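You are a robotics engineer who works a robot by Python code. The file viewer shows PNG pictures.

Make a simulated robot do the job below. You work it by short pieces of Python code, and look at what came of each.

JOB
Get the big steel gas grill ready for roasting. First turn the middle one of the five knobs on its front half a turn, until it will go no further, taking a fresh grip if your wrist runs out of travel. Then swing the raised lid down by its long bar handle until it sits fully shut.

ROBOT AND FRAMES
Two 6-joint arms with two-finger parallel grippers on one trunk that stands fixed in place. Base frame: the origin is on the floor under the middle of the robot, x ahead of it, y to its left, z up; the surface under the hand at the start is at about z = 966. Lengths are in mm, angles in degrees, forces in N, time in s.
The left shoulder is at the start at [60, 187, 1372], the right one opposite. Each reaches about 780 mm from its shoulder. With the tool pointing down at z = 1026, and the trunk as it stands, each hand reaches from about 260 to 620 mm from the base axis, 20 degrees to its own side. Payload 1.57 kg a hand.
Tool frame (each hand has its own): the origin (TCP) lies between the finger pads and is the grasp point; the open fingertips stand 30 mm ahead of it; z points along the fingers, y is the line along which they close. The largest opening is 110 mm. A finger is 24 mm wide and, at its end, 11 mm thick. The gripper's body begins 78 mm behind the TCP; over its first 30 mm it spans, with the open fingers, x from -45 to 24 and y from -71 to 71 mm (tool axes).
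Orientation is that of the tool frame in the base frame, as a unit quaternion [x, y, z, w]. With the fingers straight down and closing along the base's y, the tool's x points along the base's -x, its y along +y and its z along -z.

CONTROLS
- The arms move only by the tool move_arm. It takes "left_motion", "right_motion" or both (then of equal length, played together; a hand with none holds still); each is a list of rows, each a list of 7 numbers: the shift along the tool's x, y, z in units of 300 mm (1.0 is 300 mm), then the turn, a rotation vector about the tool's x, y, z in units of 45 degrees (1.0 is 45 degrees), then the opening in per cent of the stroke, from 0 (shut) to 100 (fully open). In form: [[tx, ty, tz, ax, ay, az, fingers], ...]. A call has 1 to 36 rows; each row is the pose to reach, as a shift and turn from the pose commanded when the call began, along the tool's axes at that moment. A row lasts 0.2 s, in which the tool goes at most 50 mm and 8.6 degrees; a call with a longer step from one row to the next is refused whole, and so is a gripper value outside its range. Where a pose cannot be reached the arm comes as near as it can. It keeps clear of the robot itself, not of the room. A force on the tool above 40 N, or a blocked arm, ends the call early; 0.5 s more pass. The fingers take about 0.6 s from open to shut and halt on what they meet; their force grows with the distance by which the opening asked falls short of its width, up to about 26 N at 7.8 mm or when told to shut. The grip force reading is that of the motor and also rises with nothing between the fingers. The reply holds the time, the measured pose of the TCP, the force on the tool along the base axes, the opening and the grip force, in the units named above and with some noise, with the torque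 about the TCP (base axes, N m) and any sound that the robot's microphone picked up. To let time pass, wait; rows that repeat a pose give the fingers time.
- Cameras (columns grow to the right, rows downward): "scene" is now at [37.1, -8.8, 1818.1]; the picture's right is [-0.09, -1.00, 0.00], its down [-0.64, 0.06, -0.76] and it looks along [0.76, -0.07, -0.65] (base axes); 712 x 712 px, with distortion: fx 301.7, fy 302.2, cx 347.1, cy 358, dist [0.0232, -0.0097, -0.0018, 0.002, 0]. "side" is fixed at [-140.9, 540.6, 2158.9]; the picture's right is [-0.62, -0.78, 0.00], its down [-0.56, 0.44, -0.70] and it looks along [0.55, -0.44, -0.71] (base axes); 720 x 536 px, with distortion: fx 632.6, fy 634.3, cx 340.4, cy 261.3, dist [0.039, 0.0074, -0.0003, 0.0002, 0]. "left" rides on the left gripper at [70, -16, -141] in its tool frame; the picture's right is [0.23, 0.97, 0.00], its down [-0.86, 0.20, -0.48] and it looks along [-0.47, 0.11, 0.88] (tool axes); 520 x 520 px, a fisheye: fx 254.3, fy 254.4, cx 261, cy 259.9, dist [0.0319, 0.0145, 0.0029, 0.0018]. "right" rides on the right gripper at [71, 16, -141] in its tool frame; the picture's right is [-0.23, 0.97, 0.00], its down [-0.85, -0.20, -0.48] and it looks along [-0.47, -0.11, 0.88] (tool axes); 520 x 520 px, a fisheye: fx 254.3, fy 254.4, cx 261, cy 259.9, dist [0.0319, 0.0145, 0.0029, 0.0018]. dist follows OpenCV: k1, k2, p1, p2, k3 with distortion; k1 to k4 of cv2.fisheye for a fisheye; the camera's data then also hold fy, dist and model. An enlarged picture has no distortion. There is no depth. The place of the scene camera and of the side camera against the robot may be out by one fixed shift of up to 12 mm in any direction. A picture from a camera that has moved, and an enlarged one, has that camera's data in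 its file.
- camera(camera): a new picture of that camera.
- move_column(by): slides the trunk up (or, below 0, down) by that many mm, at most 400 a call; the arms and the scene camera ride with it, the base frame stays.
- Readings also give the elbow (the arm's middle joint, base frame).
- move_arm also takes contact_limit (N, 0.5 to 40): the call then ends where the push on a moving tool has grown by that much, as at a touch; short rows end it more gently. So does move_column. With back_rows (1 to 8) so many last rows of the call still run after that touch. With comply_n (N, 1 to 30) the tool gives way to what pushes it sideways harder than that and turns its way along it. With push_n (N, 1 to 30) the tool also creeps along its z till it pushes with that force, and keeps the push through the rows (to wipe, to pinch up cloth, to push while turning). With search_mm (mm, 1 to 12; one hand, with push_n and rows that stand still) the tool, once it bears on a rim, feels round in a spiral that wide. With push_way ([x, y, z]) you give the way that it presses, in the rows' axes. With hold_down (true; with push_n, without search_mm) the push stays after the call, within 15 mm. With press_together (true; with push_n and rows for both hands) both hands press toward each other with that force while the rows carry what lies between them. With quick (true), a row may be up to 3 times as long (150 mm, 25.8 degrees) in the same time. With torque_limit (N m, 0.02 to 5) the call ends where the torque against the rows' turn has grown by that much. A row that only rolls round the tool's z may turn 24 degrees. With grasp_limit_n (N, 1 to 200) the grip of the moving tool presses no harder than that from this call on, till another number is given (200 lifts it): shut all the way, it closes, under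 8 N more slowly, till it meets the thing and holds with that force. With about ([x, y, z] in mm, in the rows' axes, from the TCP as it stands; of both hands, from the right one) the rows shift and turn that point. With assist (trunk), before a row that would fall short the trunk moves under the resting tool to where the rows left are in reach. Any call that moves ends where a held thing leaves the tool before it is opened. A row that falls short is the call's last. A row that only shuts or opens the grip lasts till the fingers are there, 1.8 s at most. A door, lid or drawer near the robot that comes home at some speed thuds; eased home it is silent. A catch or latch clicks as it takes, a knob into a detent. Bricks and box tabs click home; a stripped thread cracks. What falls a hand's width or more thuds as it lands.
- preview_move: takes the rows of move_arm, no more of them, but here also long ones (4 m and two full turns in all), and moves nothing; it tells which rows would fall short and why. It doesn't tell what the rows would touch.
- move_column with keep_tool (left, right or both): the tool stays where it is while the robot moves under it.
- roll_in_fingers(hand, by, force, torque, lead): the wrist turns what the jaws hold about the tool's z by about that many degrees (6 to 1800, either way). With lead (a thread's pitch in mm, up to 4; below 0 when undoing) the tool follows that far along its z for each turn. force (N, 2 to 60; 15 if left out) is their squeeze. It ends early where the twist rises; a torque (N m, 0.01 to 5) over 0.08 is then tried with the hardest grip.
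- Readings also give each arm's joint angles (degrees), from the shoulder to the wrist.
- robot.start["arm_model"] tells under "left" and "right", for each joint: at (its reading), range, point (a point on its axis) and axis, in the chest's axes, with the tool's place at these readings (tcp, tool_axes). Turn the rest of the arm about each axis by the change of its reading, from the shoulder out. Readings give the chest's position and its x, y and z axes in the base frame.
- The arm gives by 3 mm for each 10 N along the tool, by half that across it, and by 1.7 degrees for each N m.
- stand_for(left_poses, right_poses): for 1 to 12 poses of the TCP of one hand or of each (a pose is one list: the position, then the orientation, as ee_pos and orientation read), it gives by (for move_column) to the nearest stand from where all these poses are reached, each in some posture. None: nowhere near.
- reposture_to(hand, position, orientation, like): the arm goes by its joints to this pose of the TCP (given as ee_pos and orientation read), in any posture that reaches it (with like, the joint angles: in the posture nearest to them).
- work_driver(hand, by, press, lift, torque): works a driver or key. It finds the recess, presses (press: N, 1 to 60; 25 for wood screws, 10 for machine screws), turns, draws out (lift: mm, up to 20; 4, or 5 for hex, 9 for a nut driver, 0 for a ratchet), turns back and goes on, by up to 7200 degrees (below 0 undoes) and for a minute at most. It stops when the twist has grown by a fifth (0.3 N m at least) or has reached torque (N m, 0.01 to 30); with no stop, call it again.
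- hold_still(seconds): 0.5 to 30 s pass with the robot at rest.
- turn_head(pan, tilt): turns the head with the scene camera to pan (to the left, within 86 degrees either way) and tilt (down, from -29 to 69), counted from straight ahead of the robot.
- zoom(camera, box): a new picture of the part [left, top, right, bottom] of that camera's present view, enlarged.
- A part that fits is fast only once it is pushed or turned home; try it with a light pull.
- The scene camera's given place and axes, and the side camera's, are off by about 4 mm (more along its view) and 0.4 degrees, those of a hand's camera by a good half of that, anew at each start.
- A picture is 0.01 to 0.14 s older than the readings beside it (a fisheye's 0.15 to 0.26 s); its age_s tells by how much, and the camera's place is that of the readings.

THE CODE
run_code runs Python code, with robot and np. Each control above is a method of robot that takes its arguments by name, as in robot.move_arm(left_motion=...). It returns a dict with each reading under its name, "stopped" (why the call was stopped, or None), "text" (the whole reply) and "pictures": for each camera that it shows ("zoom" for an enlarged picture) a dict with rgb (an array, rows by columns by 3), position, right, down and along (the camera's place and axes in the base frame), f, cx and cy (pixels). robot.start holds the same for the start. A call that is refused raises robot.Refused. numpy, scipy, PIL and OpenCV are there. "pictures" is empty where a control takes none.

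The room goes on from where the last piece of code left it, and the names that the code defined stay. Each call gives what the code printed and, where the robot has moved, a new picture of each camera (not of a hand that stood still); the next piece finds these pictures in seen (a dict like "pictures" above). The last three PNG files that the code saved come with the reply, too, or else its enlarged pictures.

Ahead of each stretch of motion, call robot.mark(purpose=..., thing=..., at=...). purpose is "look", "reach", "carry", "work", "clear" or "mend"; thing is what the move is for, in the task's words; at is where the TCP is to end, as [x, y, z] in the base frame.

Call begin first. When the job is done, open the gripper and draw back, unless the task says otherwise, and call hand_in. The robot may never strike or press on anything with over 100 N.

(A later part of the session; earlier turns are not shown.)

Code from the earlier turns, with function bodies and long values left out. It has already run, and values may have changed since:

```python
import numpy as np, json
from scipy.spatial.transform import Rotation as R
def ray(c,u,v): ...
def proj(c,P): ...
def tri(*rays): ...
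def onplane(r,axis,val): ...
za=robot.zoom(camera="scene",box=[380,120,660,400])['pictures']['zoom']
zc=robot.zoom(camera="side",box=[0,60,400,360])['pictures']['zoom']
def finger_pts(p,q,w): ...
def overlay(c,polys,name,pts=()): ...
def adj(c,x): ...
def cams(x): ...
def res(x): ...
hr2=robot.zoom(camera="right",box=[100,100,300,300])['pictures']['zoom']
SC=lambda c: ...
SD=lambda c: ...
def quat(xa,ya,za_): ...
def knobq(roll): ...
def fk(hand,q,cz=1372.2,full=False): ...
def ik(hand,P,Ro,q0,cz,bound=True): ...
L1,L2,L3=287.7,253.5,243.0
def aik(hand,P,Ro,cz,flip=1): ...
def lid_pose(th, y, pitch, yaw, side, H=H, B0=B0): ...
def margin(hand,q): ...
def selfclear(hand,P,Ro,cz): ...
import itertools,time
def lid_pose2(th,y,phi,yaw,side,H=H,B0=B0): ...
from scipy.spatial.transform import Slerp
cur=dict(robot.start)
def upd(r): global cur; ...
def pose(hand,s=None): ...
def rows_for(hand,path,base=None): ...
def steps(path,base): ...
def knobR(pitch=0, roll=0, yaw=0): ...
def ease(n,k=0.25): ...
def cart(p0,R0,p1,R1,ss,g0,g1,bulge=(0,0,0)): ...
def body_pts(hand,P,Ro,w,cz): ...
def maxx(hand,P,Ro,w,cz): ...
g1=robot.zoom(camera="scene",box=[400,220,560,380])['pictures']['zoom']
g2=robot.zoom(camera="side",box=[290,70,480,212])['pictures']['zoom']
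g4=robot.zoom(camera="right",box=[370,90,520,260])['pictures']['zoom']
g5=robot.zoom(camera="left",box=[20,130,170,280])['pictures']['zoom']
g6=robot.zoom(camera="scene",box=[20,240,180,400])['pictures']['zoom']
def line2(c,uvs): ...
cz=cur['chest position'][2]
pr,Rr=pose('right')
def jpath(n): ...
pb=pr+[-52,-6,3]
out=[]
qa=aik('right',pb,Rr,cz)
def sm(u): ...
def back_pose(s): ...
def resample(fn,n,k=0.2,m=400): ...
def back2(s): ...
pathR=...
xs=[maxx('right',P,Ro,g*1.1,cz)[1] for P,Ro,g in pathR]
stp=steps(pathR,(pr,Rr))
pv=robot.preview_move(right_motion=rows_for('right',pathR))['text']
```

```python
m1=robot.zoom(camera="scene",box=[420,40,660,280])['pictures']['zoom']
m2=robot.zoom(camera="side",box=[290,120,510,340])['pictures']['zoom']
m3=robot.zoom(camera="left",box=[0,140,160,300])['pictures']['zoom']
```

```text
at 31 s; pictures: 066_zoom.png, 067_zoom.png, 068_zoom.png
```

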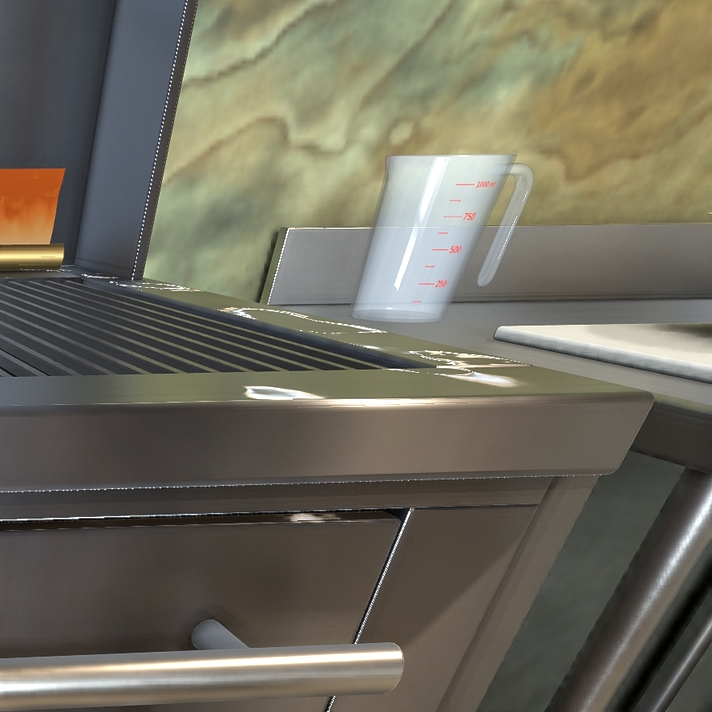

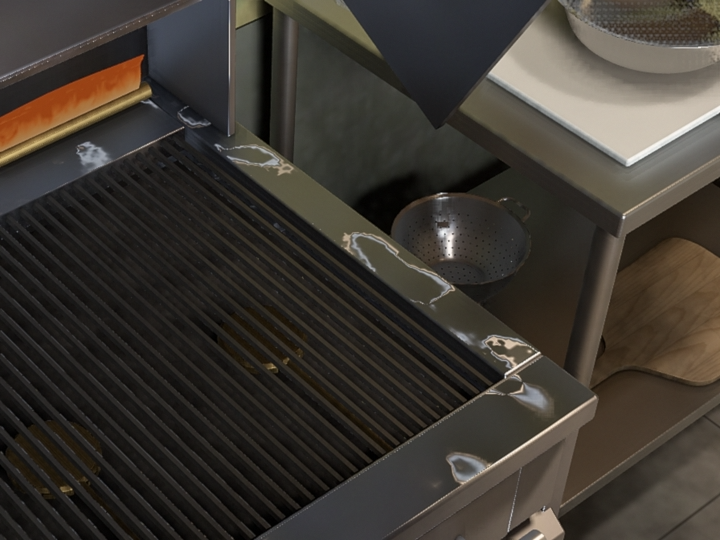

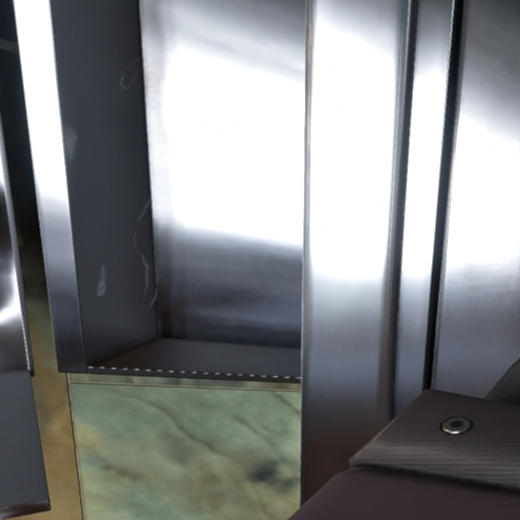

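```python
print('rim corner',tri(ray(SC(m1),654,395),ray(SD(m2),597,398),ray(hr2,144,311)))
print('foot',tri(ray(SC(m1),136,279),ray(SC(g1),103,573),ray(SD(g2),218,399)))
print('left top cheek',tri(ray(m3,88,372),ray(SC(g6),370,231),ray(g4,192,445)))
print('left top cheek2',tri(ray(m3,58,372),ray(SC(g6),343,202),ray(g4,199,448)))
print('left lid hinge corner',tri(ray(m3,33,375),ray(SC(g6),332,202),ray(g4,200,451)))
print('left low corner',tri(ray(m3,48,503),ray(SC(g6),209,654),ray(g4,300,316)))
for Y in(-428,):
    print('low',onplane(ray(SC(g1),275,634),1,Y),onplane(ray(SD(g2),533,388),1,Y))
    print('edge',onplane(ray(SC(g1),712,231),1,Y),onplane(ray(SC(g1),179,229),1,Y))
H=np.array([1065.,1350.]);B0=np.array([495.,1750.])
for th in(0,31,62): print(lid_pose2(th,0,20,0,-1,H,B0)[0].round(0))
cz=cur['chest position'][2]
pl,Rl=pose('left')
for CZ2,y,yaw,phis in[(1400,340,-15,(15,22,20)),(1420,340,-15,(18,22,15)),(1420,300,-25,(18,22,15)),(1440,340,-15,(20,22,15)),(1420,380,-10,(18,22,15))]:
    pth=[];qs=[]
    for th in np.linspace(0,64,17):
        phi=np.interp(th,[0,30,62],phis)
        P,Ro=lid_pose2(th,y,phi,yaw,-1,H,B0); qs.append(aik('left',P,Ro,CZ2)); pth.append((P-[0,0,CZ2-cz],Ro,50))
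    qs=np.array(qs); print(CZ2,y,yaw,phis,qs.min(0).round(0),qs.max(0).round(0))
    print(robot.preview_move(left_motion=rows_for('left',pth))['text'])
```

```text
rim corner (array([ 490.9, -454.9,  966.8]), [0.9, 2.7, 2.2])
foot (array([1069.9, -433.1,  969.4]), [0.8, 2.1, 1.6])
left top cheek (array([1079.9,  765.5, 1313.9]), [6.7, 9.5, 12.2])
left top cheek2 (array([1072.9,  770.6, 1335.8]), [1.6, 4.0, 4.5])
left lid hinge corner (array([1057.4,  766.2, 1346.2]), [5.4, 6.3, 7.4])
left low corner (array([ 738. ,  764.9, 1178.8]), [2.4, 4.6, 4.2])
low [ 730.  -428.  1183.8] [ 733.6 -428.  1181.4]
edge [ 518.7 -428.  1582.8] [1041.4 -428.  1347.9]
[ 495.    0. 1750.]
[ 370.    0. 1399.]
[ 444.    0. 1035.]
1400 340 -15 (15, 22, 20) [ 46.  -7.   0.  54.  64.  68. -99.] [ 67.  94.   0. 143. 116.  75.  37.]
every row is in reach
1420 340 -15 (18, 22, 15) [  45.   -6.    0.   57.   62.   68. -102.] [ 67. 102.   0. 144. 114.  80.  36.]
every row is in reach
1420 300 -25 (18, 22, 15) [ 44.  -5.   0.  56.  67.  72. -98.] [ 64. 103.   0. 142. 106.  78.  35.]
every row is in reach
1440 340 -15 (20, 22, 15) [  45.   -5.    0.   62.   61.   68. -103.] [ 67. 107.   0. 143. 114.  79.  34.]
every row is in reach
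1420 380 -10 (18, 22, 15) [  48.   -3.    0.   52.   60.   67. -100.] [ 70. 102.   0. 140. 116.  78.  38.]
every row is in reach
at 31 s; pictures: scene, side
```

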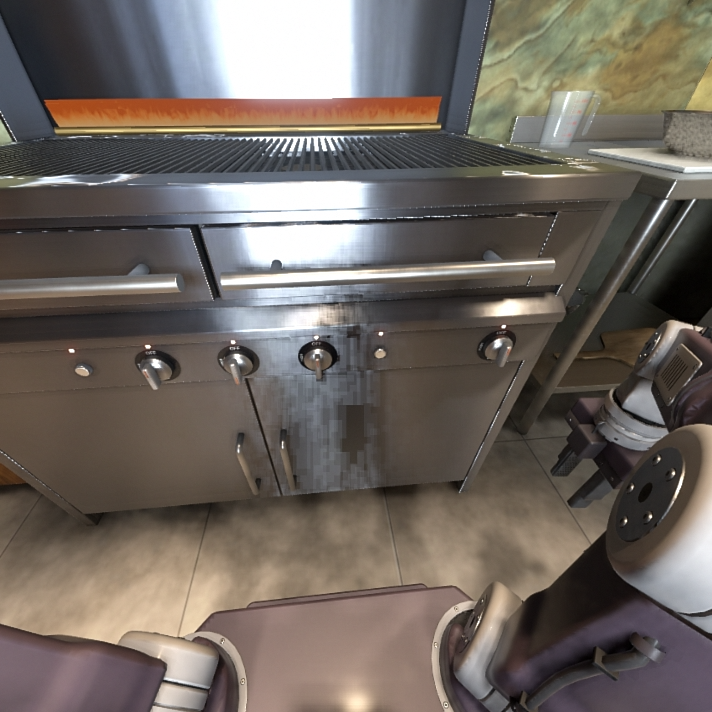

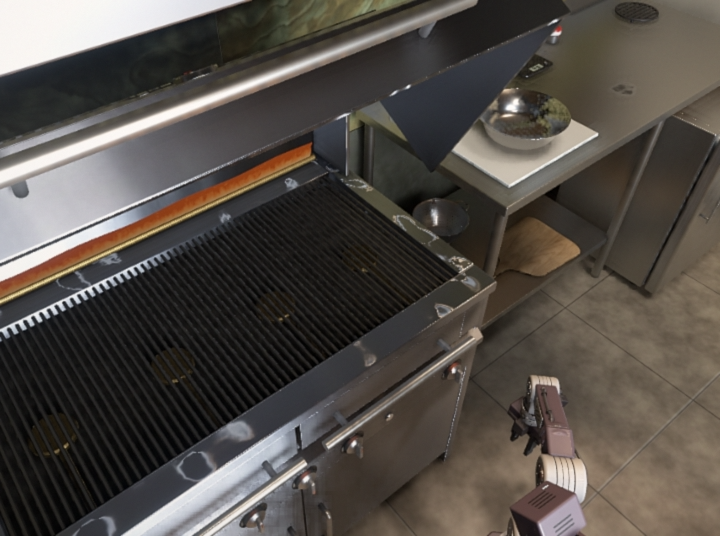

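```python
H=np.array([1073.,1350.])
robot.mark(purpose="reach",thing="lid's bar handle",at=[353,496,1624])
r=upd(robot.move_column(by=400)); print(r['stopped'],r['right_ee_pos'],r['left_ee_pos'],r['right_contact_force'],r['left_contact_force'])
if r['stopped'] is None:
    r=upd(robot.move_column(by=400)); print(r['text'])
    n1=robot.zoom(camera="left",box=[30,100,210,280])['pictures']['zoom']
    n2=robot.zoom(camera="scene",box=[0,120,200,320])['pictures']['zoom']
```

```text
None [247.0, -376.5, 998.2] [353.4, 496.1, 1222.4] [-0.5, 0.2, 0.2] [-0.8, -0.7, 0.4]
time_s: 41.6
left_ee_pos: [352.6, 496.1, 1622.9]
left_orientation: [-0.542, 0.642, -0.454, 0.297]
left_contact_force: [-1.1, 0.2, 0.0]
left_torque: [0.01, -0.03, -0.02]
left_gripper_width: 72.2
left_gripper_force: 0.0
left_joint angles: [77.7, 21.5, 0.0, 60.7, 66.3, 97.1, 12.3]
left_elbow: [90.3, 320.6, 1655.8]
right_ee_pos: [245.9, -376.8, 1398.8]
right_orientation: [-0.675, 0.738, -0.001, 0.0]
right_contact_force: [0.9, 0.6, -0.3]
right_torque: [0.0, -0.03, 0.01]
right_gripper_width: 38.9
right_gripper_force: 0.0
right_joint angles: [45.5, -3.4, 0.0, 112.0, -0.1, 71.2, -130.4]
right_elbow: [71.4, -197.2, 1691.6]
trunk travel left (down, up): [-930.0, 60.0]
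chest position: [-0.2, 0.1, 1402.1]
chest axes: [[1.0, 0.0, 0.0001], [0.0, 1.0, -0.0006], [-0.0001, 0.0006, 1.0]]
head pan, tilt: [-5.3, 40.1]
at 42 s; pictures: scene, right, left, side, 077_zoom.png, 078_zoom.png
```

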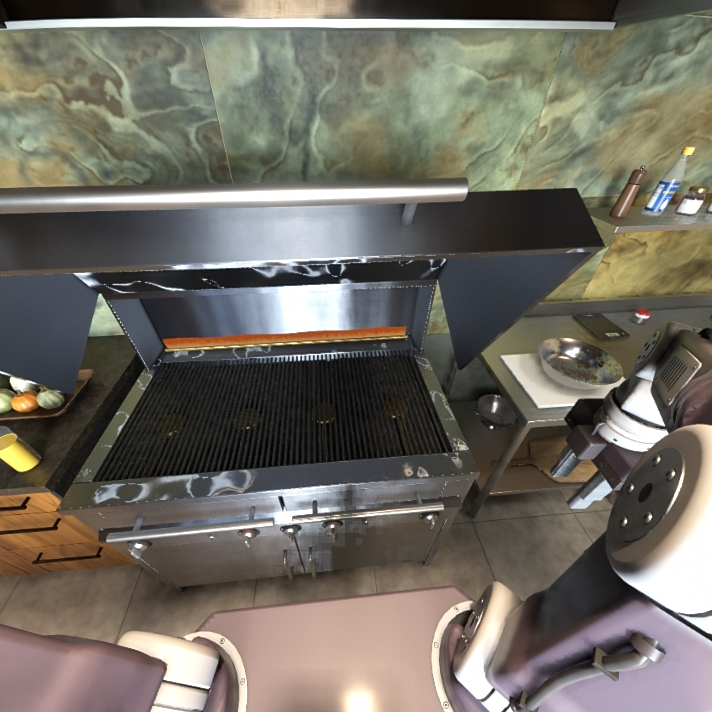

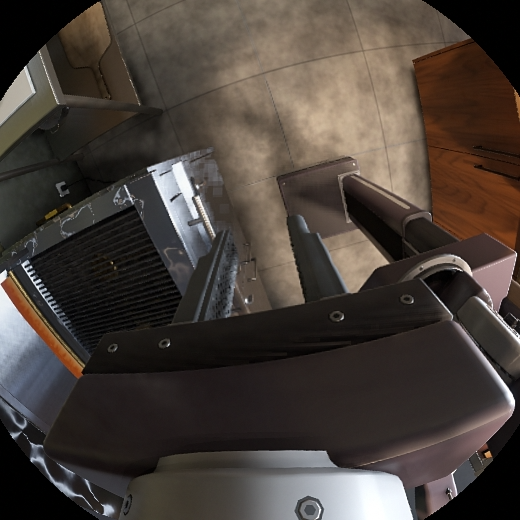

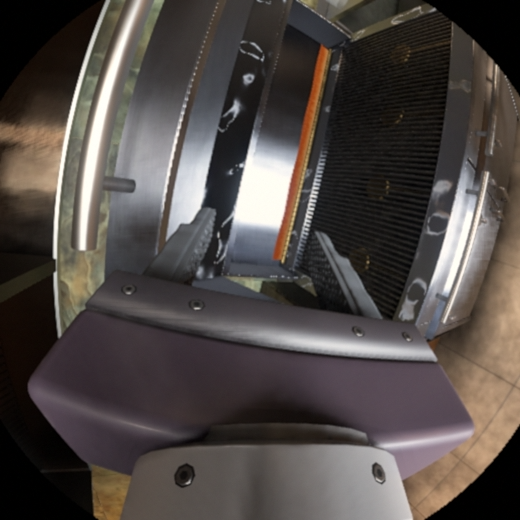

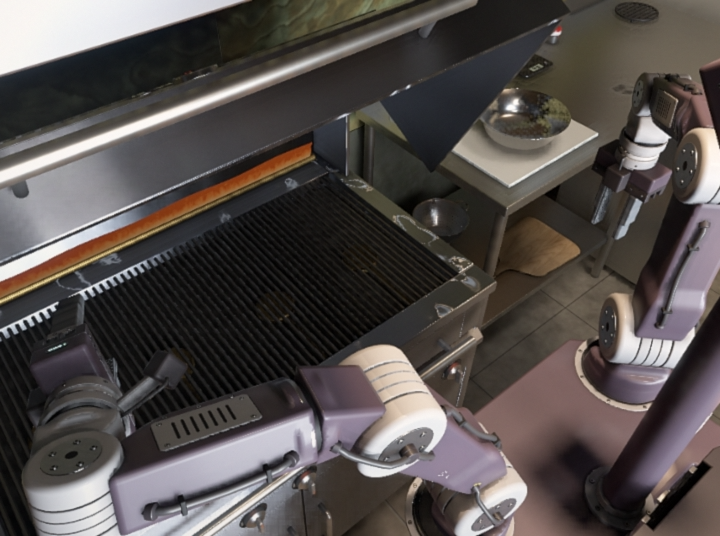

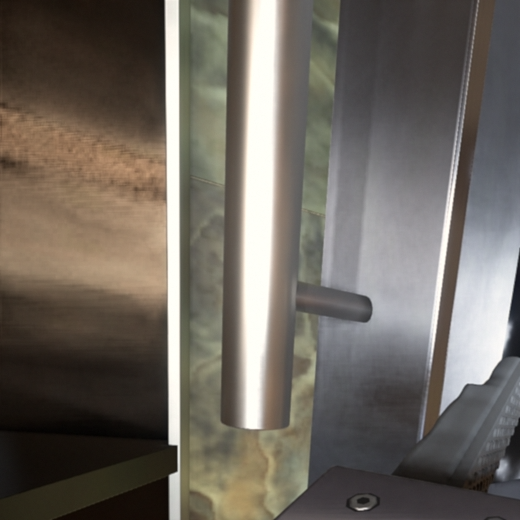

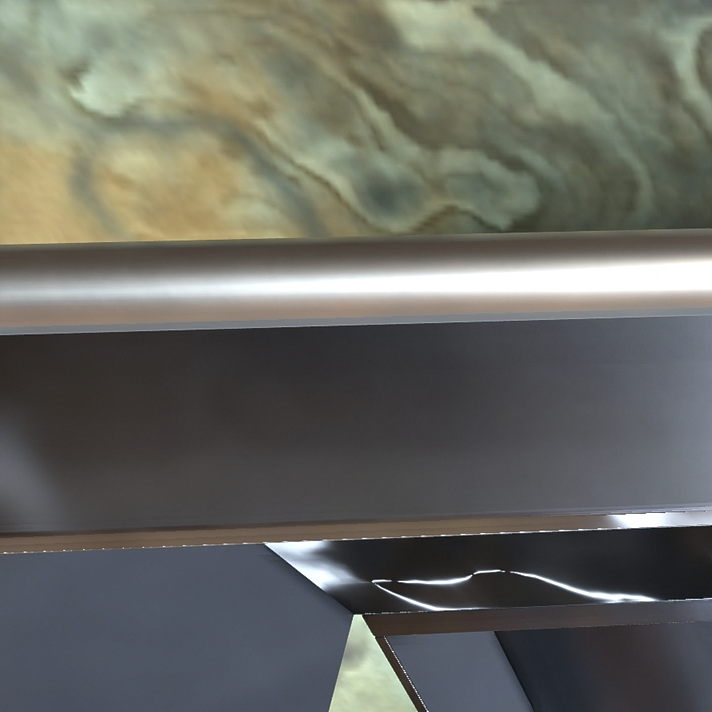

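```python
P3={k:dict(v) for k,v in seen.items()}
def line1(c,uv):
    o,d=ray(c,*uv); return o[[0,2]],np.arctan2(d[2],d[0]),0
def solveL(Ls):
    A=np.array([[-np.sin(a),np.cos(a)] for o,a,h in Ls]); bb=np.array([A[i]@Ls[i][0] for i in range(len(Ls))])
    B=np.linalg.lstsq(A,bb,rcond=None)[0]; return B.round(1),(A@B-bb).round(1),[round(float(np.linalg.norm(B-o)*np.sin(h)),1) for o,a,h in Ls]
print('hood back rail',solveL([line1(n1,(174,250)),line1(SC(P3['scene']),(300,24))]))
zz=solveL([line1(n1,(174,250)),line1(SC(P3['scene']),(300,24))])[0][1]
print('hood front',onplane(ray(SD(P3['side']),0,75),2,zz),onplane(ray(SD(P3['side']),220,0),2,zz))
Ls=[line2(SC(n2),[(356,237),(356,324)]),line2(n1,[(226,150),(303,150)]),line2(g5,[(165,200),(263,200)]),line2(SD(zc),[(300,84),(320,134)])]
print('bar',solveL(Ls)); print(solveL(Ls[:3]))
print('lid front edge',solveL([line1(SC(n2),(356,521)),line1(n1,(452,200)),line1(SD(zc),(200,277))]))
```

```text
hood back rail (array([1366.7, 2013.2]), array([0., 0.]), [0.0, 0.0])
hood front [ 168.3  501.2 2013.2] [ 177.   382.6 2013.2]
bar (array([ 495.4, 1747.3]), array([-4.5,  0.6,  1.7,  2.7]), [13.9, 13.5, 13.6, 16.8])
(array([ 509.1, 1749. ]), array([-0. ,  0.2, -0.1]), [14.3, 14.2, 14.3])
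lid front edge (array([ 477.5, 1669.1]), array([-0.7,  0.4,  0.3]), [0.0, 0.0, 0.0])
at 42 s; pictures: none, as the robot has not moved
```

```python
cz=cur['chest position'][2]
B0=np.array([507.,1749.]); YG=335; YAW=-15
Pg,Rg=lid_pose2(0,YG,18,YAW,-1,H,B0)
pl,Rl=pose('left')
Ppre=Pg-58*Rg[:,2]
c1_=pl+[0,-45,70]; c2_=Ppre-60*Rg[:,2]+[0,10,-8]
sl=Slerp([0,1],R.from_matrix([Rl,Rg]))
def bez(s): return ((1-s)**3*pl+3*s*(1-s)**2*c1_+3*s*s*(1-s)*c2_+s**3*Ppre), sl(min(1,s)).as_matrix()
path=[(P,Ro,65-10*i/10) for i,(P,Ro) in enumerate(resample(bez,11,0.3))]
for P,Ro,g in path+[(Pg,Rg,42)]: print(P.round(0),*maxx('left',P,Ro,g*1.1,cz))
def phi_of(th): return np.interp(th,[0,15,30,48,62],[18,22,25,22,18])
arc=[(*lid_pose2(th,YG,phi_of(th),YAW,-1,H,B0),42) for th in np.linspace(0,64,17)]
print(steps(path,(pl,Rl)))
pv=robot.preview_move(left_motion=rows_for('left',path+arc))['text'];print(pv)
if pv.startswith('every row'):
    robot.mark(purpose="reach",thing="lid's bar handle",at=Pg.round(1).tolist())
    r=upd(robot.move_arm(left_motion=rows_for('left',path))); print(r['text'])
    n3=robot.zoom(camera="left",box=[150,120,390,360])['pictures']['zoom']
    n4=robot.zoom(camera="side",box=[0,80,240,260])['pictures']['zoom']
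```

```text
[ 353.  493. 1628.] [78. 21.  0. 60. 67. 97. 13.] 402 1657
[ 354.  484. 1641.] [77. 20.  0. 60. 67. 98. 15.] 402 1670
[ 357.  470. 1661.] [76. 18.  0. 58. 68. 98. 18.] 405 1690
[ 363.  451. 1684.] [75. 16.  0. 56. 69. 98. 22.] 410 1713
[ 372.  433. 1707.] [73. 14.  0. 54. 70. 97. 27.] 419 1736
[ 384.  413. 1727.] [70. 13.  0. 51. 70. 95. 32.] 430 1756
[ 399.  394. 1745.] [66. 12.  0. 48. 69. 93. 36.] 444 1774
[ 417.  375. 1759.] [61. 12.  0. 45. 67. 90. 40.] 462 1789
[ 436.  360. 1766.] [57. 12.  0. 45. 65. 86. 42.] 480 1796
[ 448.  353. 1767.] [54. 12.  0. 45. 64. 83. 43.] 492 1797
[ 454.  350. 1766.] [53. 12.  0. 46. 64. 82. 42.] 497 1796
[ 507.  335. 1749.] [43. 15.  0. 46. 58. 73. 43.] 548 1772
(np.float64(30.39871333523945), np.float64(0.9593008763909093))
every row is in reach
time_s: 45.1
left_ee_pos: [453.8, 351.6, 1767.3]
left_orientation: [-0.512, 0.624, -0.485, 0.338]
left_contact_force: [-0.7, 0.6, -0.2]
left_torque: [0.01, -0.01, -0.03]
left_gripper_width: 59.9
left_gripper_force: 0.0
left_joint angles: [53.1, 12.3, 0.0, 44.1, 63.5, 83.2, 43.1]
left_elbow: [118.3, 259.3, 1675.5]
right_ee_pos: [247.8, -377.7, 1397.8]
right_orientation: [-0.675, 0.738, -0.001, 0.0]
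right_contact_force: [0.0, -0.1, 0.1]
right_torque: [-0.01, 0.02, 0.01]
right_gripper_width: 38.9
right_gripper_force: 0.0
right_joint angles: [45.4, -3.3, 0.0, 111.8, -0.1, 71.2, -130.3]
right_elbow: [71.4, -197.2, 1691.6]
left joints allow a turn about the tool's z of: [210.0, -130.0]
trunk travel left (down, up): [-930.0, 60.0]
chest position: [0.4, 0.6, 1402.4]
chest axes: [[1.0, 0.0, -0.0001], [0.0, 1.0, -0.0001], [0.0001, 0.0001, 1.0]]
head pan, tilt: [-5.3, 40.1]
at 45 s; pictures: scene, left, side, 082_zoom.png, 083_zoom.png
```

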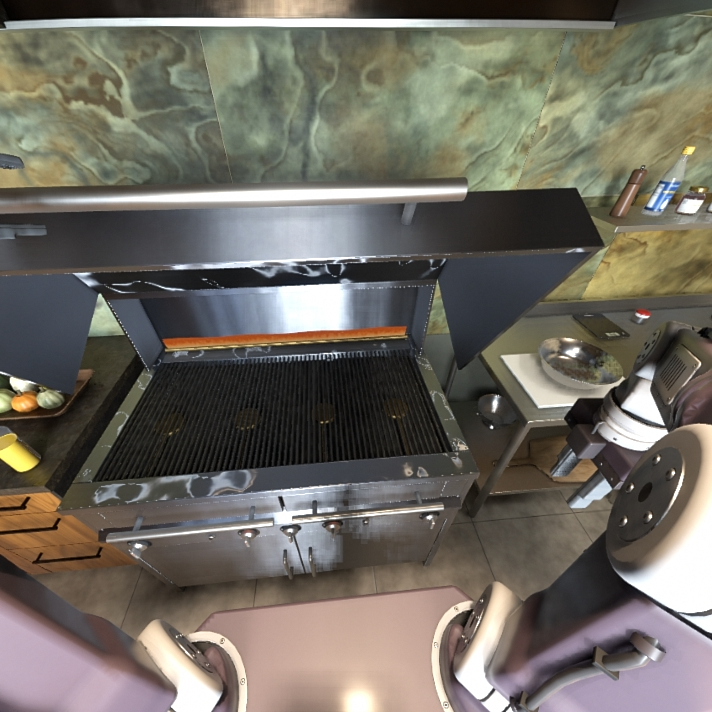

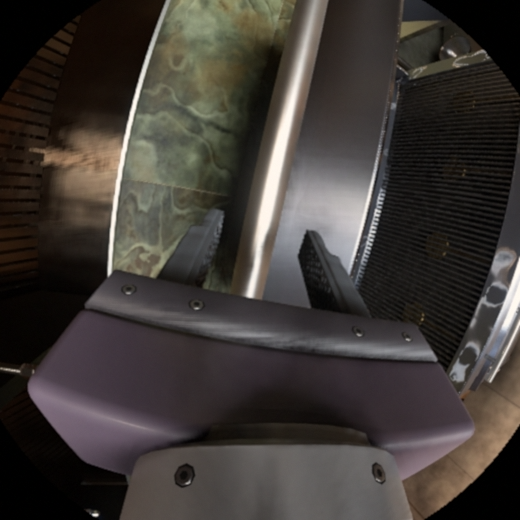

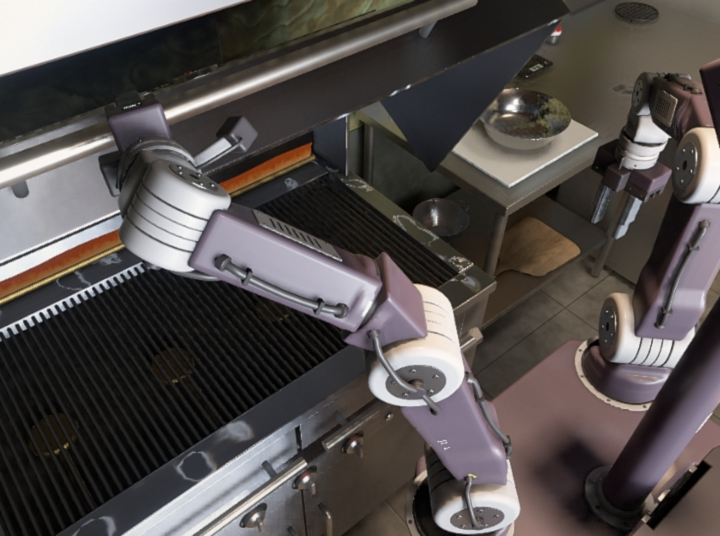

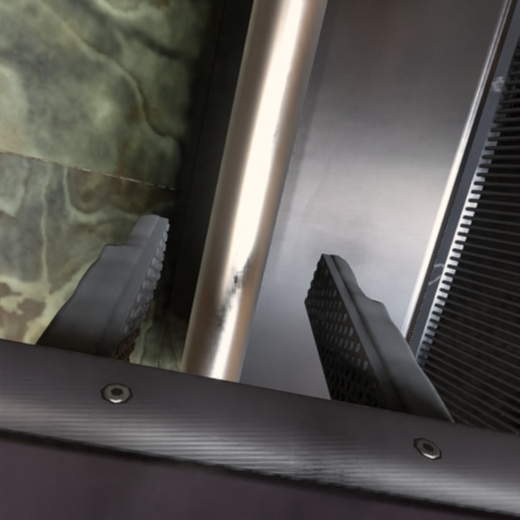

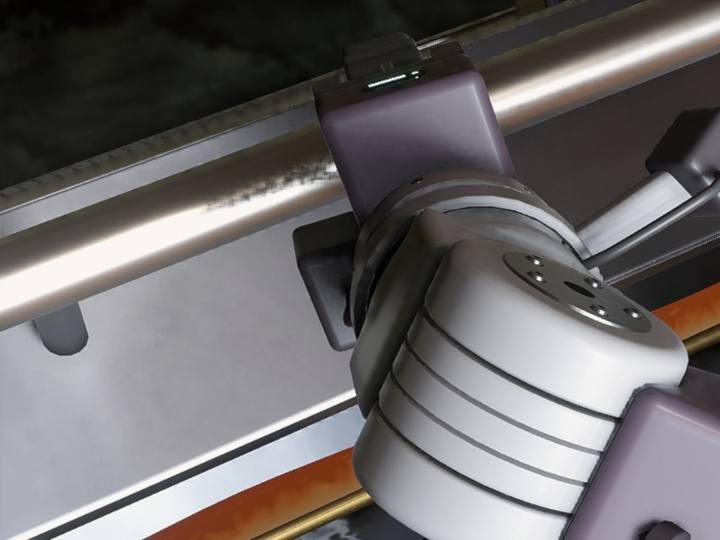

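```python
Ls=[line2(n3,[(214,200),(279,200)]),line2(n3,[(243,50),(317,50)]),line2(n3,[(187,350),(245,350)]),line2(n1,[(226,150),(303,150)]),line2(g5,[(165,200),(263,200)]),line2(SC(n2),[(356,237),(356,324)])]
print(solveL(Ls[:5]));print(solveL(Ls))
print(solveL(Ls+[line2(SD(n4),[(200,175),(200,263)])]))
polys=finger_pts(cur['left_ee_pos'],cur['left_orientation'],59.9)
overlay(n3,polys,'o1.png',[[507,y,1749] for y in range(240,420,20)])
```

```text
(array([ 506.5, 1748.4]), array([-0.4, -0. ,  0.5,  0. , -0. ]), [14.1, 14.9, 13.5, 14.0, 14.2])
(array([ 506.6, 1748.6]), array([-0.2,  0.2,  0.7,  0.2,  0.1, -0.9]), [14.1, 14.9, 13.5, 14.0, 14.2, 14.3])
(array([ 505.7, 1748.6]), array([-0.6, -0.2,  0.3,  0.3,  0.4, -1.1,  1. ]), [14.0, 14.9, 13.5, 14.0, 14.1, 14.2, 14.3])
at 45 s; pictures: o1.png
```

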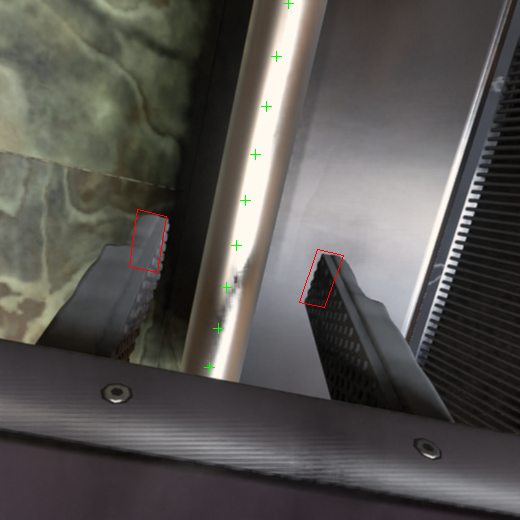

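```python
B0=np.array([506.5,1748.5])
Pg,Rg=lid_pose2(0,YG,18,YAW,-1,H,B0)
pl,Rl=pose('left')
path=[(pl+(Pg-pl)*s,Rg,g) for s,g in zip((0.15,0.42,0.7,0.9,1.0),(52,48,44,42,40))]+[(Pg,Rg,0),(Pg,Rg,0)]
robot.mark(purpose="reach",thing="lid's bar handle",at=Pg.round(1).tolist())
r=upd(robot.move_arm(left_motion=rows_for('left',path),grasp_limit_n=12))
def show(r,h='left'): print({k:r[k] for k in r if k.startswith(h+'_')},r['stopped'],[l for l in r['text'].split('\n') if 'sound' in l or 'heard' in l])
show(r)
if r['stopped'] is None and 22<r['left_gripper_width']<32:
    arc=[(*lid_pose2(th,YG,phi_of(th),YAW,-1,H,B0),0) for th in 28*ease(18,0.25)]
    print(steps(arc,(Pg,Rg)))
    robot.mark(purpose="work",thing="lid, by its bar handle",at=lid_pose2(62,YG,18,YAW,-1,H,B0)[0].round(1).tolist())
    r=upd(robot.move_arm(left_motion=rows_for('left',arc,(Pg,Rg)))); print(r['text']); print(arc[-1][0])
    n3=robot.zoom(camera="left",box=[150,120,390,360])['pictures']['zoom']
    n5=robot.zoom(camera="scene",box=[380,240,700,560])['pictures']['zoom']
    n6=robot.zoom(camera="side",box=[300,20,620,260])['pictures']['zoom']
```

```text
{'left_ee_pos': [508.0, 334.5, 1749.3], 'left_orientation': [-0.513, 0.62, -0.488, 0.337], 'left_contact_force': [0.6, 0.2, 2.1], 'left_mean force': [1.38, -0.13, 2.84], 'left_torque': [0.09, 0.03, -0.1], 'left_gripper_width': 29.0, 'left_gripper_force': 10.3, 'left_joint angles': [43.2, 14.2, 0.0, 46.9, 58.8, 73.3, 43.3], 'left_elbow': [137.8, 256.7, 1672.8]} None []
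(np.float64(24.282287855069693), np.float64(0.53568225751809))
time_s: 52.1
left_ee_pos: [385.6, 333.6, 1435.7]
left_orientation: [-0.538, 0.638, -0.459, 0.304]
left_contact_force: [-1.5, 2.8, 2.3]
left_torque: [0.18, -0.14, -0.03]
left_gripper_width: 28.8
left_gripper_force: 13.3
left_joint angles: [61.9, 0.5, 0.0, 135.1, 81.1, 65.6, -34.6]
left_elbow: [76.6, 222.0, 1685.9]
right_ee_pos: [246.4, -377.5, 1398.7]
right_orientation: [-0.675, 0.738, -0.002, 0.0]
right_contact_force: [-0.6, 0.6, -0.1]
right_torque: [0.01, -0.02, -0.01]
right_gripper_width: 38.9
right_gripper_force: 0.1
right_joint angles: [45.3, -3.3, 0.0, 111.9, -0.1, 71.3, -130.2]
right_elbow: [71.4, -197.2, 1691.6]
left joints allow a turn about the tool's z of: [130.0, -200.0]
trunk travel left (down, up): [-930.0, 60.0]
chest position: [-0.2, 1.6, 1401.9]
chest axes: [[1.0, 0.0, 0.0007], [0.0, 1.0, -0.0006], [-0.0007, 0.0006, 1.0]]
head pan, tilt: [-5.3, 40.1]
[ 385.72577088  335.         1435.89897544]
at 52 s; pictures: scene, left, side, 087_zoom.png, 088_zoom.png, 089_zoom.png
```

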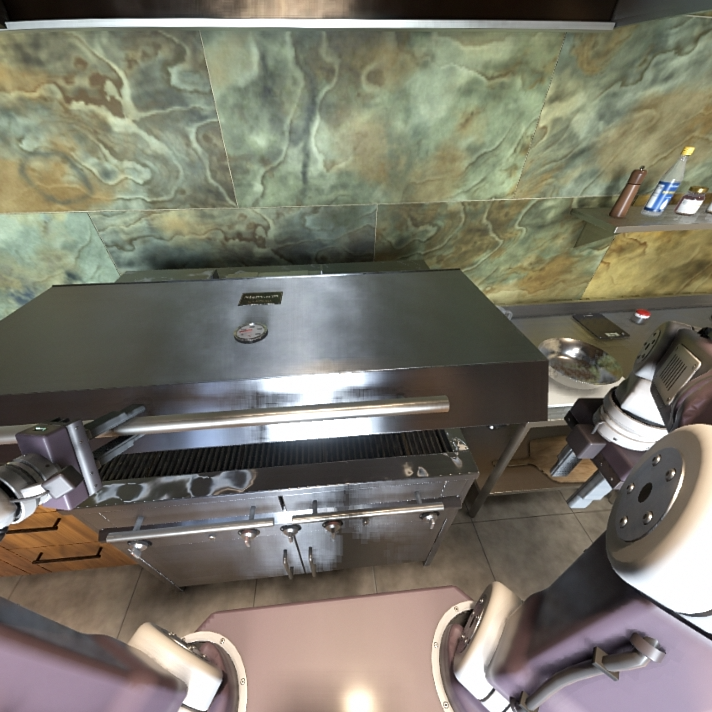

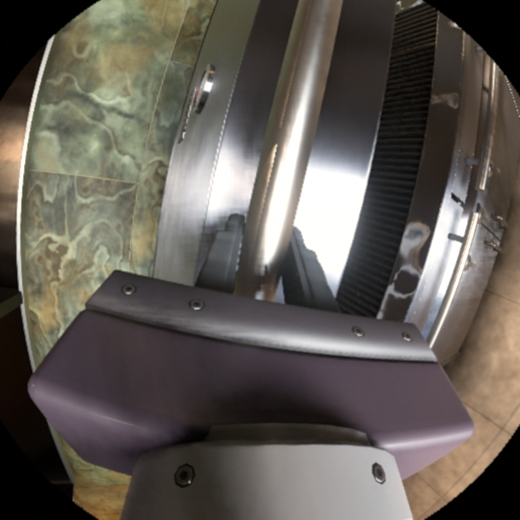

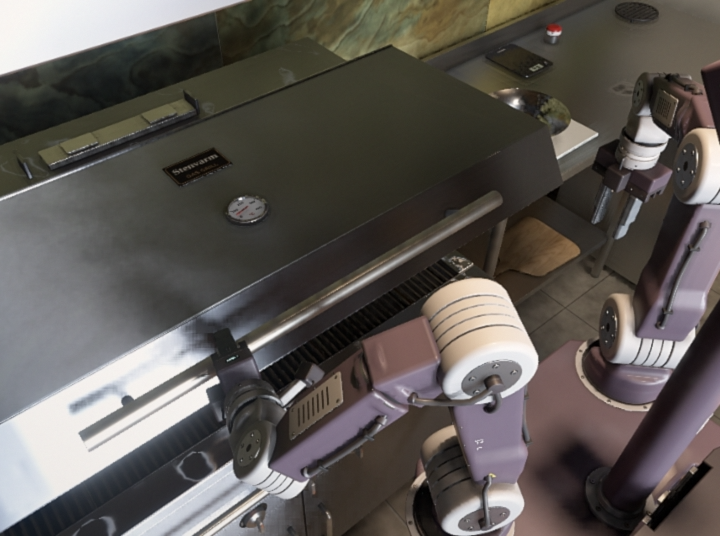

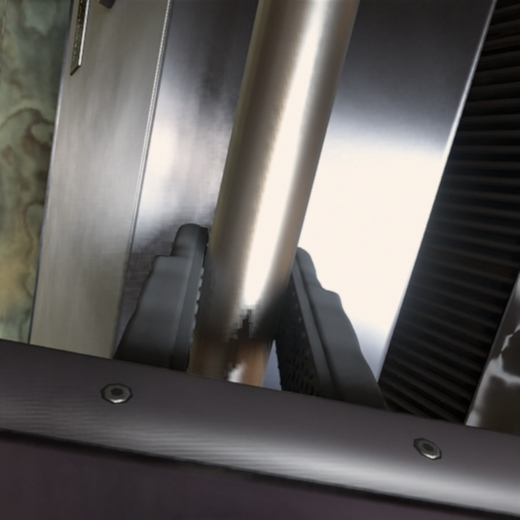

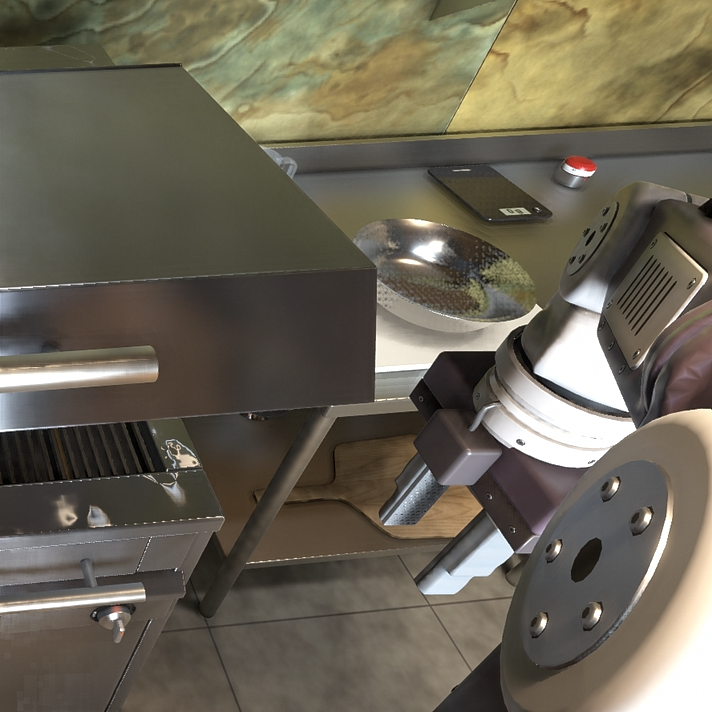

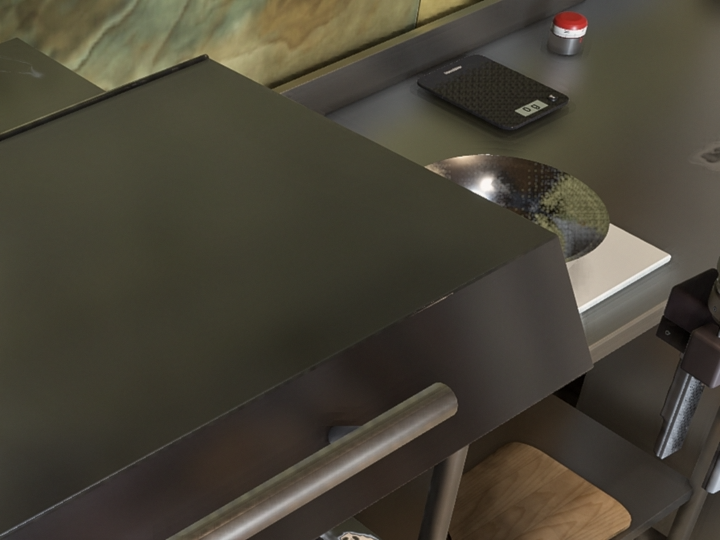

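```python
Ls=[line2(n3,[(246,50),(348,50)]),line2(n3,[(216,200),(305,200)]),line2(SC(n5),[(100,350),(100,387)]),line2(SD(n6),[(400,400),(419,433)])]
print(solveL(Ls))
for o,a_,h in Ls[:2]: print('by width',o+14.1/np.sin(h)*np.array([np.cos(a_),np.sin(a_)]))
print('bar end',tri(ray(SC(n5),156,364),ray(SD(n6),447,398)))
fb=tri(ray(SC(n5),374,402),ray(SD(n6),592,368)); ft=tri(ray(SC(n5),376,266),ray(SD(n6),557,236)); print(fb,ft)
print('back top',tri(ray(SC(n5),180,64),ray(SD(n6),207,56)))
print('open corner on same plane',onplane(ray(SC(za),600,268),1,fb[0][1]),onplane(ray(SC(za),526,119),1,fb[0][1]))
print('face lean',np.degrees(np.arctan2(ft[0][0]-fb[0][0],ft[0][2]-fb[0][2])))
```

```text
(array([ 383. , 1436.2]), array([ 0.2, -0.4,  1.4, -1.2]), [14.9, 14.0, 14.5, 14.7])
by width [ 375.54088385 1440.34519885]
by width [ 384.36840189 1435.82404873]
bar end (array([ 379.8, -214.9, 1438.3]), [0.1, 0.1])
(array([ 391.9, -445.9, 1347. ]), [0.3, 0.3]) (array([ 456.9, -439.2, 1456.7]), [0.7, 0.7])
back top (array([ 913.7, -437.9, 1445.1]), [0.0, 0.0])
open corner on same plane [ 479.  -445.9 1671.7] [ 586.1 -445.9 1731. ]
face lean 30.647804528208287
at 52 s; pictures: none, as the robot has not moved
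```

```python
base=arc[-1][:2]
def LP(th):
    P,Ro=lid_pose2(th,YG,phi_of(th),YAW,-1,H,B0)
    rad=P-np.array([H[0],P[1],H[1]]); rad/=np.linalg.norm(rad)
    return P+rad*np.interp(th,[28,40],[0,2.0]),Ro
arc2=[(*LP(th),0) for th in 28+31.5*ease(21,0.28)]
print(steps(arc2,base))
pv=robot.preview_move(left_motion=rows_for('left',arc2+[(*LP(64),0)],base))['text'];print(pv)
if pv.startswith('every row'):
    robot.mark(purpose="work",thing="lid, by its bar handle",at=LP(62)[0].round(1).tolist())
    r=upd(robot.move_arm(left_motion=rows_for('left',arc2,base))); show(r)
    if r['stopped'] is None and r['left_gripper_width']>24 and np.linalg.norm(r['left_contact_force'])<10:
        arc3=[(*LP(th),0) for th in np.arange(59.8,64.1,0.3)]
        r=upd(robot.move_arm(left_motion=rows_for('left',arc3,arc2[-1][:2]),contact_limit=10)); print(r['text'])
    n3=robot.zoom(camera="left",box=[150,120,390,360])['pictures']['zoom']
    n5=robot.zoom(camera="scene",box=[360,400,520,560])['pictures']['zoom']
    n6=robot.zoom(camera="side",box=[380,220,540,340])['pictures']['zoom']
```

```text
(np.float64(24.333355994667457), np.float64(0.5734962791015238))
every row is in reach
{'left_ee_pos': [439.7, 332.4, 1064.8], 'left_orientation': [-0.516, 0.623, -0.484, 0.334], 'left_contact_force': [-2.8, 1.1, 8.6], 'left_torque': [-0.01, -0.07, -0.03], 'left_gripper_width': 29.1, 'left_gripper_force': 14.0, 'left_joint angles': [52.6, 85.5, 0.0, 108.0, 115.0, 77.4, -97.9], 'left_elbow': [232.3, 416.2, 1391.4]} None []
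time_s: 59.2
left_ee_pos: [452.7, 332.5, 1037.8]
left_orientation: [-0.512, 0.62, -0.488, 0.34]
left_contact_force: [0.3, 1.9, 5.8]
left_torque: [-0.02, 0.07, -0.03]
left_gripper_width: 29.0
left_gripper_force: 13.2
left_joint angles: [50.7, 91.4, 0.0, 100.1, 116.5, 77.9, -96.1]
left_elbow: [240.9, 407.2, 1362.5]
right_ee_pos: [246.6, -377.7, 1398.6]
right_orientation: [-0.675, 0.738, -0.002, 0.0]
right_contact_force: [-0.3, 0.0, 0.2]
right_torque: [0.0, 0.01, 0.01]
right_gripper_width: 38.9
right_gripper_force: 0.0
right_joint angles: [45.3, -3.4, 0.0, 111.9, -0.1, 71.3, -130.2]
right_elbow: [71.4, -197.2, 1691.6]
left joints allow a turn about the tool's z of: [70.0, -260.0]
trunk travel left (down, up): [-931.0, 59.0]
chest position: [0.1, 1.2, 1401.8]
chest axes: [[1.0, 0.0, 0.0006], [0.0, 1.0, -0.0003], [-0.0006, 0.0003, 1.0]]
head pan, tilt: [-5.3, 40.1]
stopped in row 10 (left hand): the force on the tool changed by as much as was asked; the commanded pose now lies on the row's line, as far along as the tool got
at 59 s; pictures: scene, left, side, 094_zoom.png, 095_zoom.png, 096_zoom.png
```

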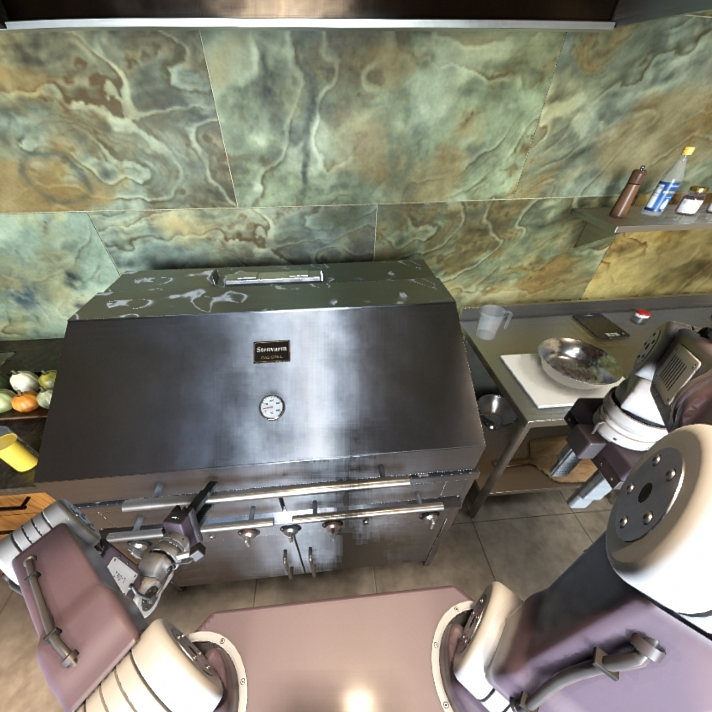

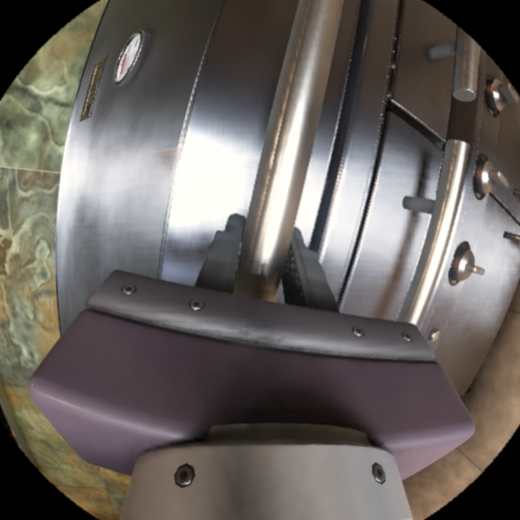

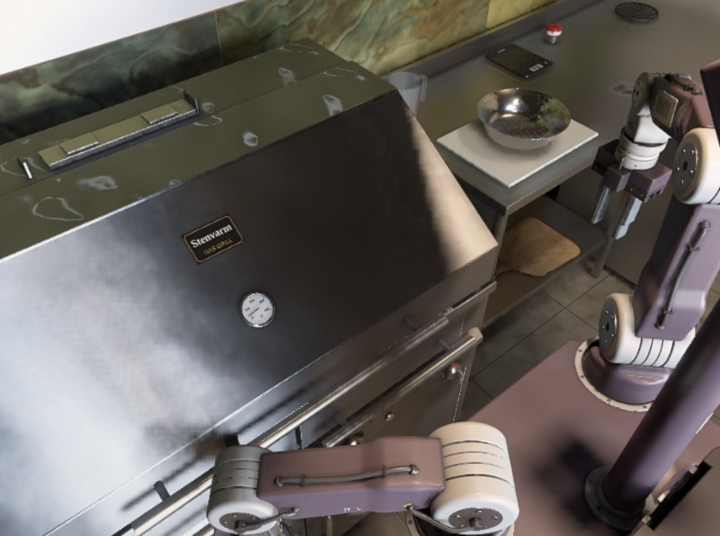

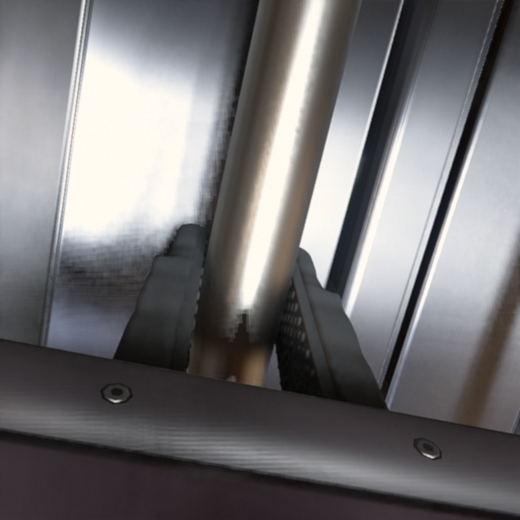

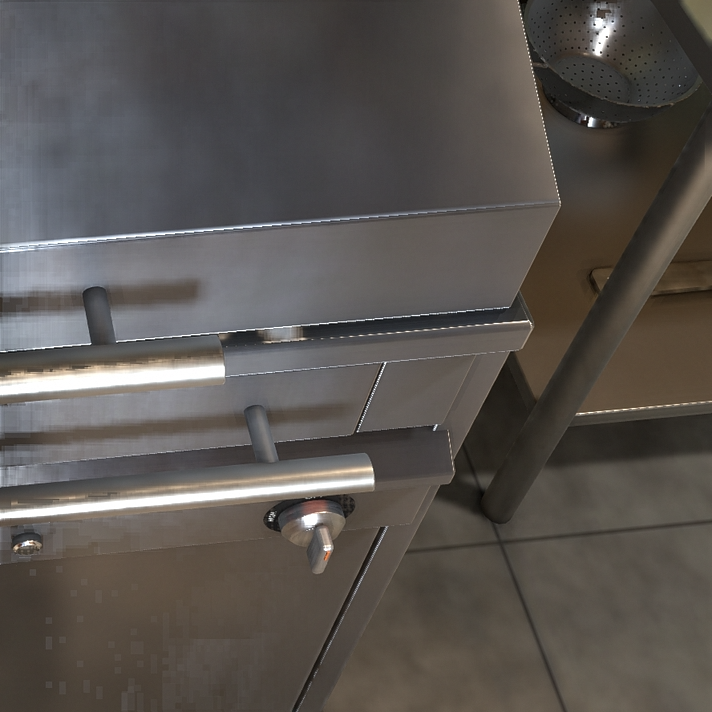

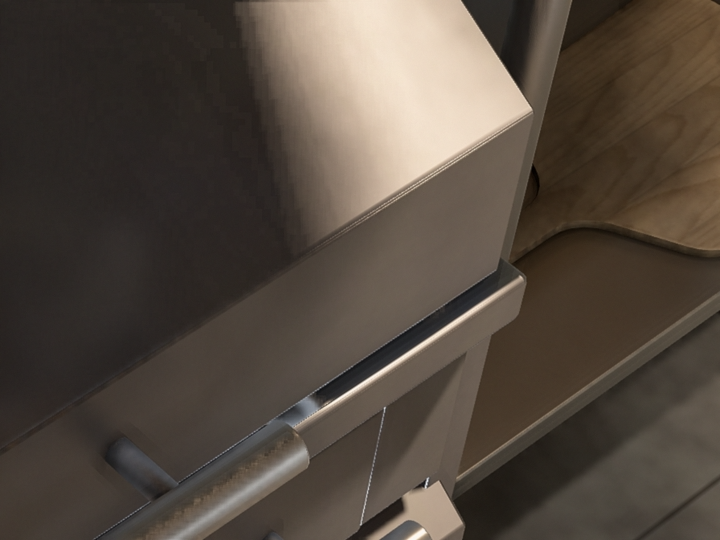

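```python
fb=tri(ray(SC(n5),511,307),ray(SD(n6),497,270)); ft=tri(ray(SC(n5),559,204),ray(SD(n6),532,112)); rim=tri(ray(SC(n5),533,321),ray(SD(n6),525,279))
print(fb,ft,rim)
print('lid edge',solveL([line1(n3,(357,150)),line1(SC(n5),(400,319)),line1(SD(n6),(400,340))]))
n7=robot.zoom(camera="left",box=[290,100,380,190])['pictures']['zoom']
n8=robot.zoom(camera="side",box=[280,20,440,140])['pictures']['zoom']
```

```text
(array([ 503.7, -446.7,  965.4]), [0.3, 0.3]) (array([ 503.2, -443.1, 1092.8]), [0.3, 0.3]) (array([ 495.4, -462.3,  956. ]), [1.1, 1.1])
lid edge (array([494.5, 978.9]), array([-0. , -0.2,  0.2]), [0.0, 0.0, 0.0])
at 59 s; pictures: 098_zoom.png, 099_zoom.png
```

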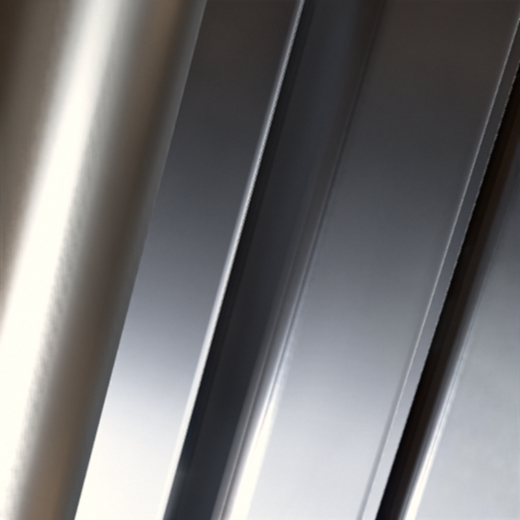

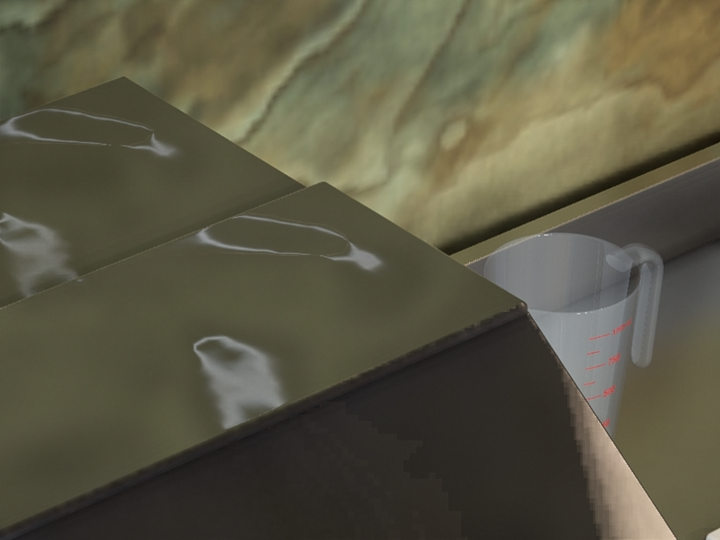

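```python
pl,Rl=pose('left'); zt=Rl[:,2]
path=[(pl,Rl,38),(pl,Rl,46)]
for s in ease(8,0.3):
    path.append((pl-zt*115*s+np.array([0,25,25])*s**3,Rl,46+54*sm((s-0.25)/0.75)))
path.append(path[-1])
pv=robot.preview_move(left_motion=rows_for('left',path))['text'];print(pv,path[-1][0])
if pv.startswith('every row'):
    robot.mark(purpose="clear",thing="lid's bar handle",at=path[-1][0].round(1).tolist())
    r=upd(robot.move_arm(left_motion=rows_for('left',path),grasp_limit_n=200)); print(r['text'])
    n9=robot.zoom(camera="scene",box=[360,400,520,560])['pictures']['zoom']
    n10=robot.zoom(camera="scene",box=[230,480,350,600])['pictures']['zoom']
    n11=robot.zoom(camera="left",box=[290,60,510,280])['pictures']['zoom']
    print(np.abs(n9['rgb'].astype(float)-n5['rgb']).mean())
```

```text
every row is in reach [ 346.77962507  387.04189194 1096.46230526]
time_s: 62.6
left_ee_pos: [346.3, 386.4, 1095.3]
left_orientation: [-0.515, 0.619, -0.488, 0.337]
left_contact_force: [0.5, -0.2, -0.5]
left_torque: [-0.02, 0.01, -0.03]
left_gripper_width: 108.9
left_gripper_force: 0.1
left_joint angles: [76.3, 79.6, 0.0, 112.2, 91.9, 72.8, -97.4]
left_elbow: [126.6, 465.8, 1421.4]
right_ee_pos: [248.2, -375.6, 1398.6]
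right_orientation: [-0.675, 0.738, -0.002, 0.0]
right_contact_force: [0.1, -0.3, 0.9]
right_torque: [0.02, -0.01, -0.03]
right_gripper_width: 38.9
right_gripper_force: 0.0
right_joint angles: [45.3, -3.3, 0.0, 111.9, -0.1, 71.3, -130.2]
right_elbow: [71.4, -197.2, 1691.6]
left joints allow a turn about the tool's z of: [70.0, -270.0]
trunk travel left (down, up): [-931.0, 59.0]
chest position: [-0.1, 0.8, 1401.9]
chest axes: [[1.0, 0.0, -0.0001], [0.0, 1.0, -0.0007], [0.0001, 0.0007, 1.0]]
head pan, tilt: [-5.3, 40.1]
2.160203756890965
at 63 s; pictures: scene, left, side, 102_zoom.png, 103_zoom.png, 104_zoom.png
```

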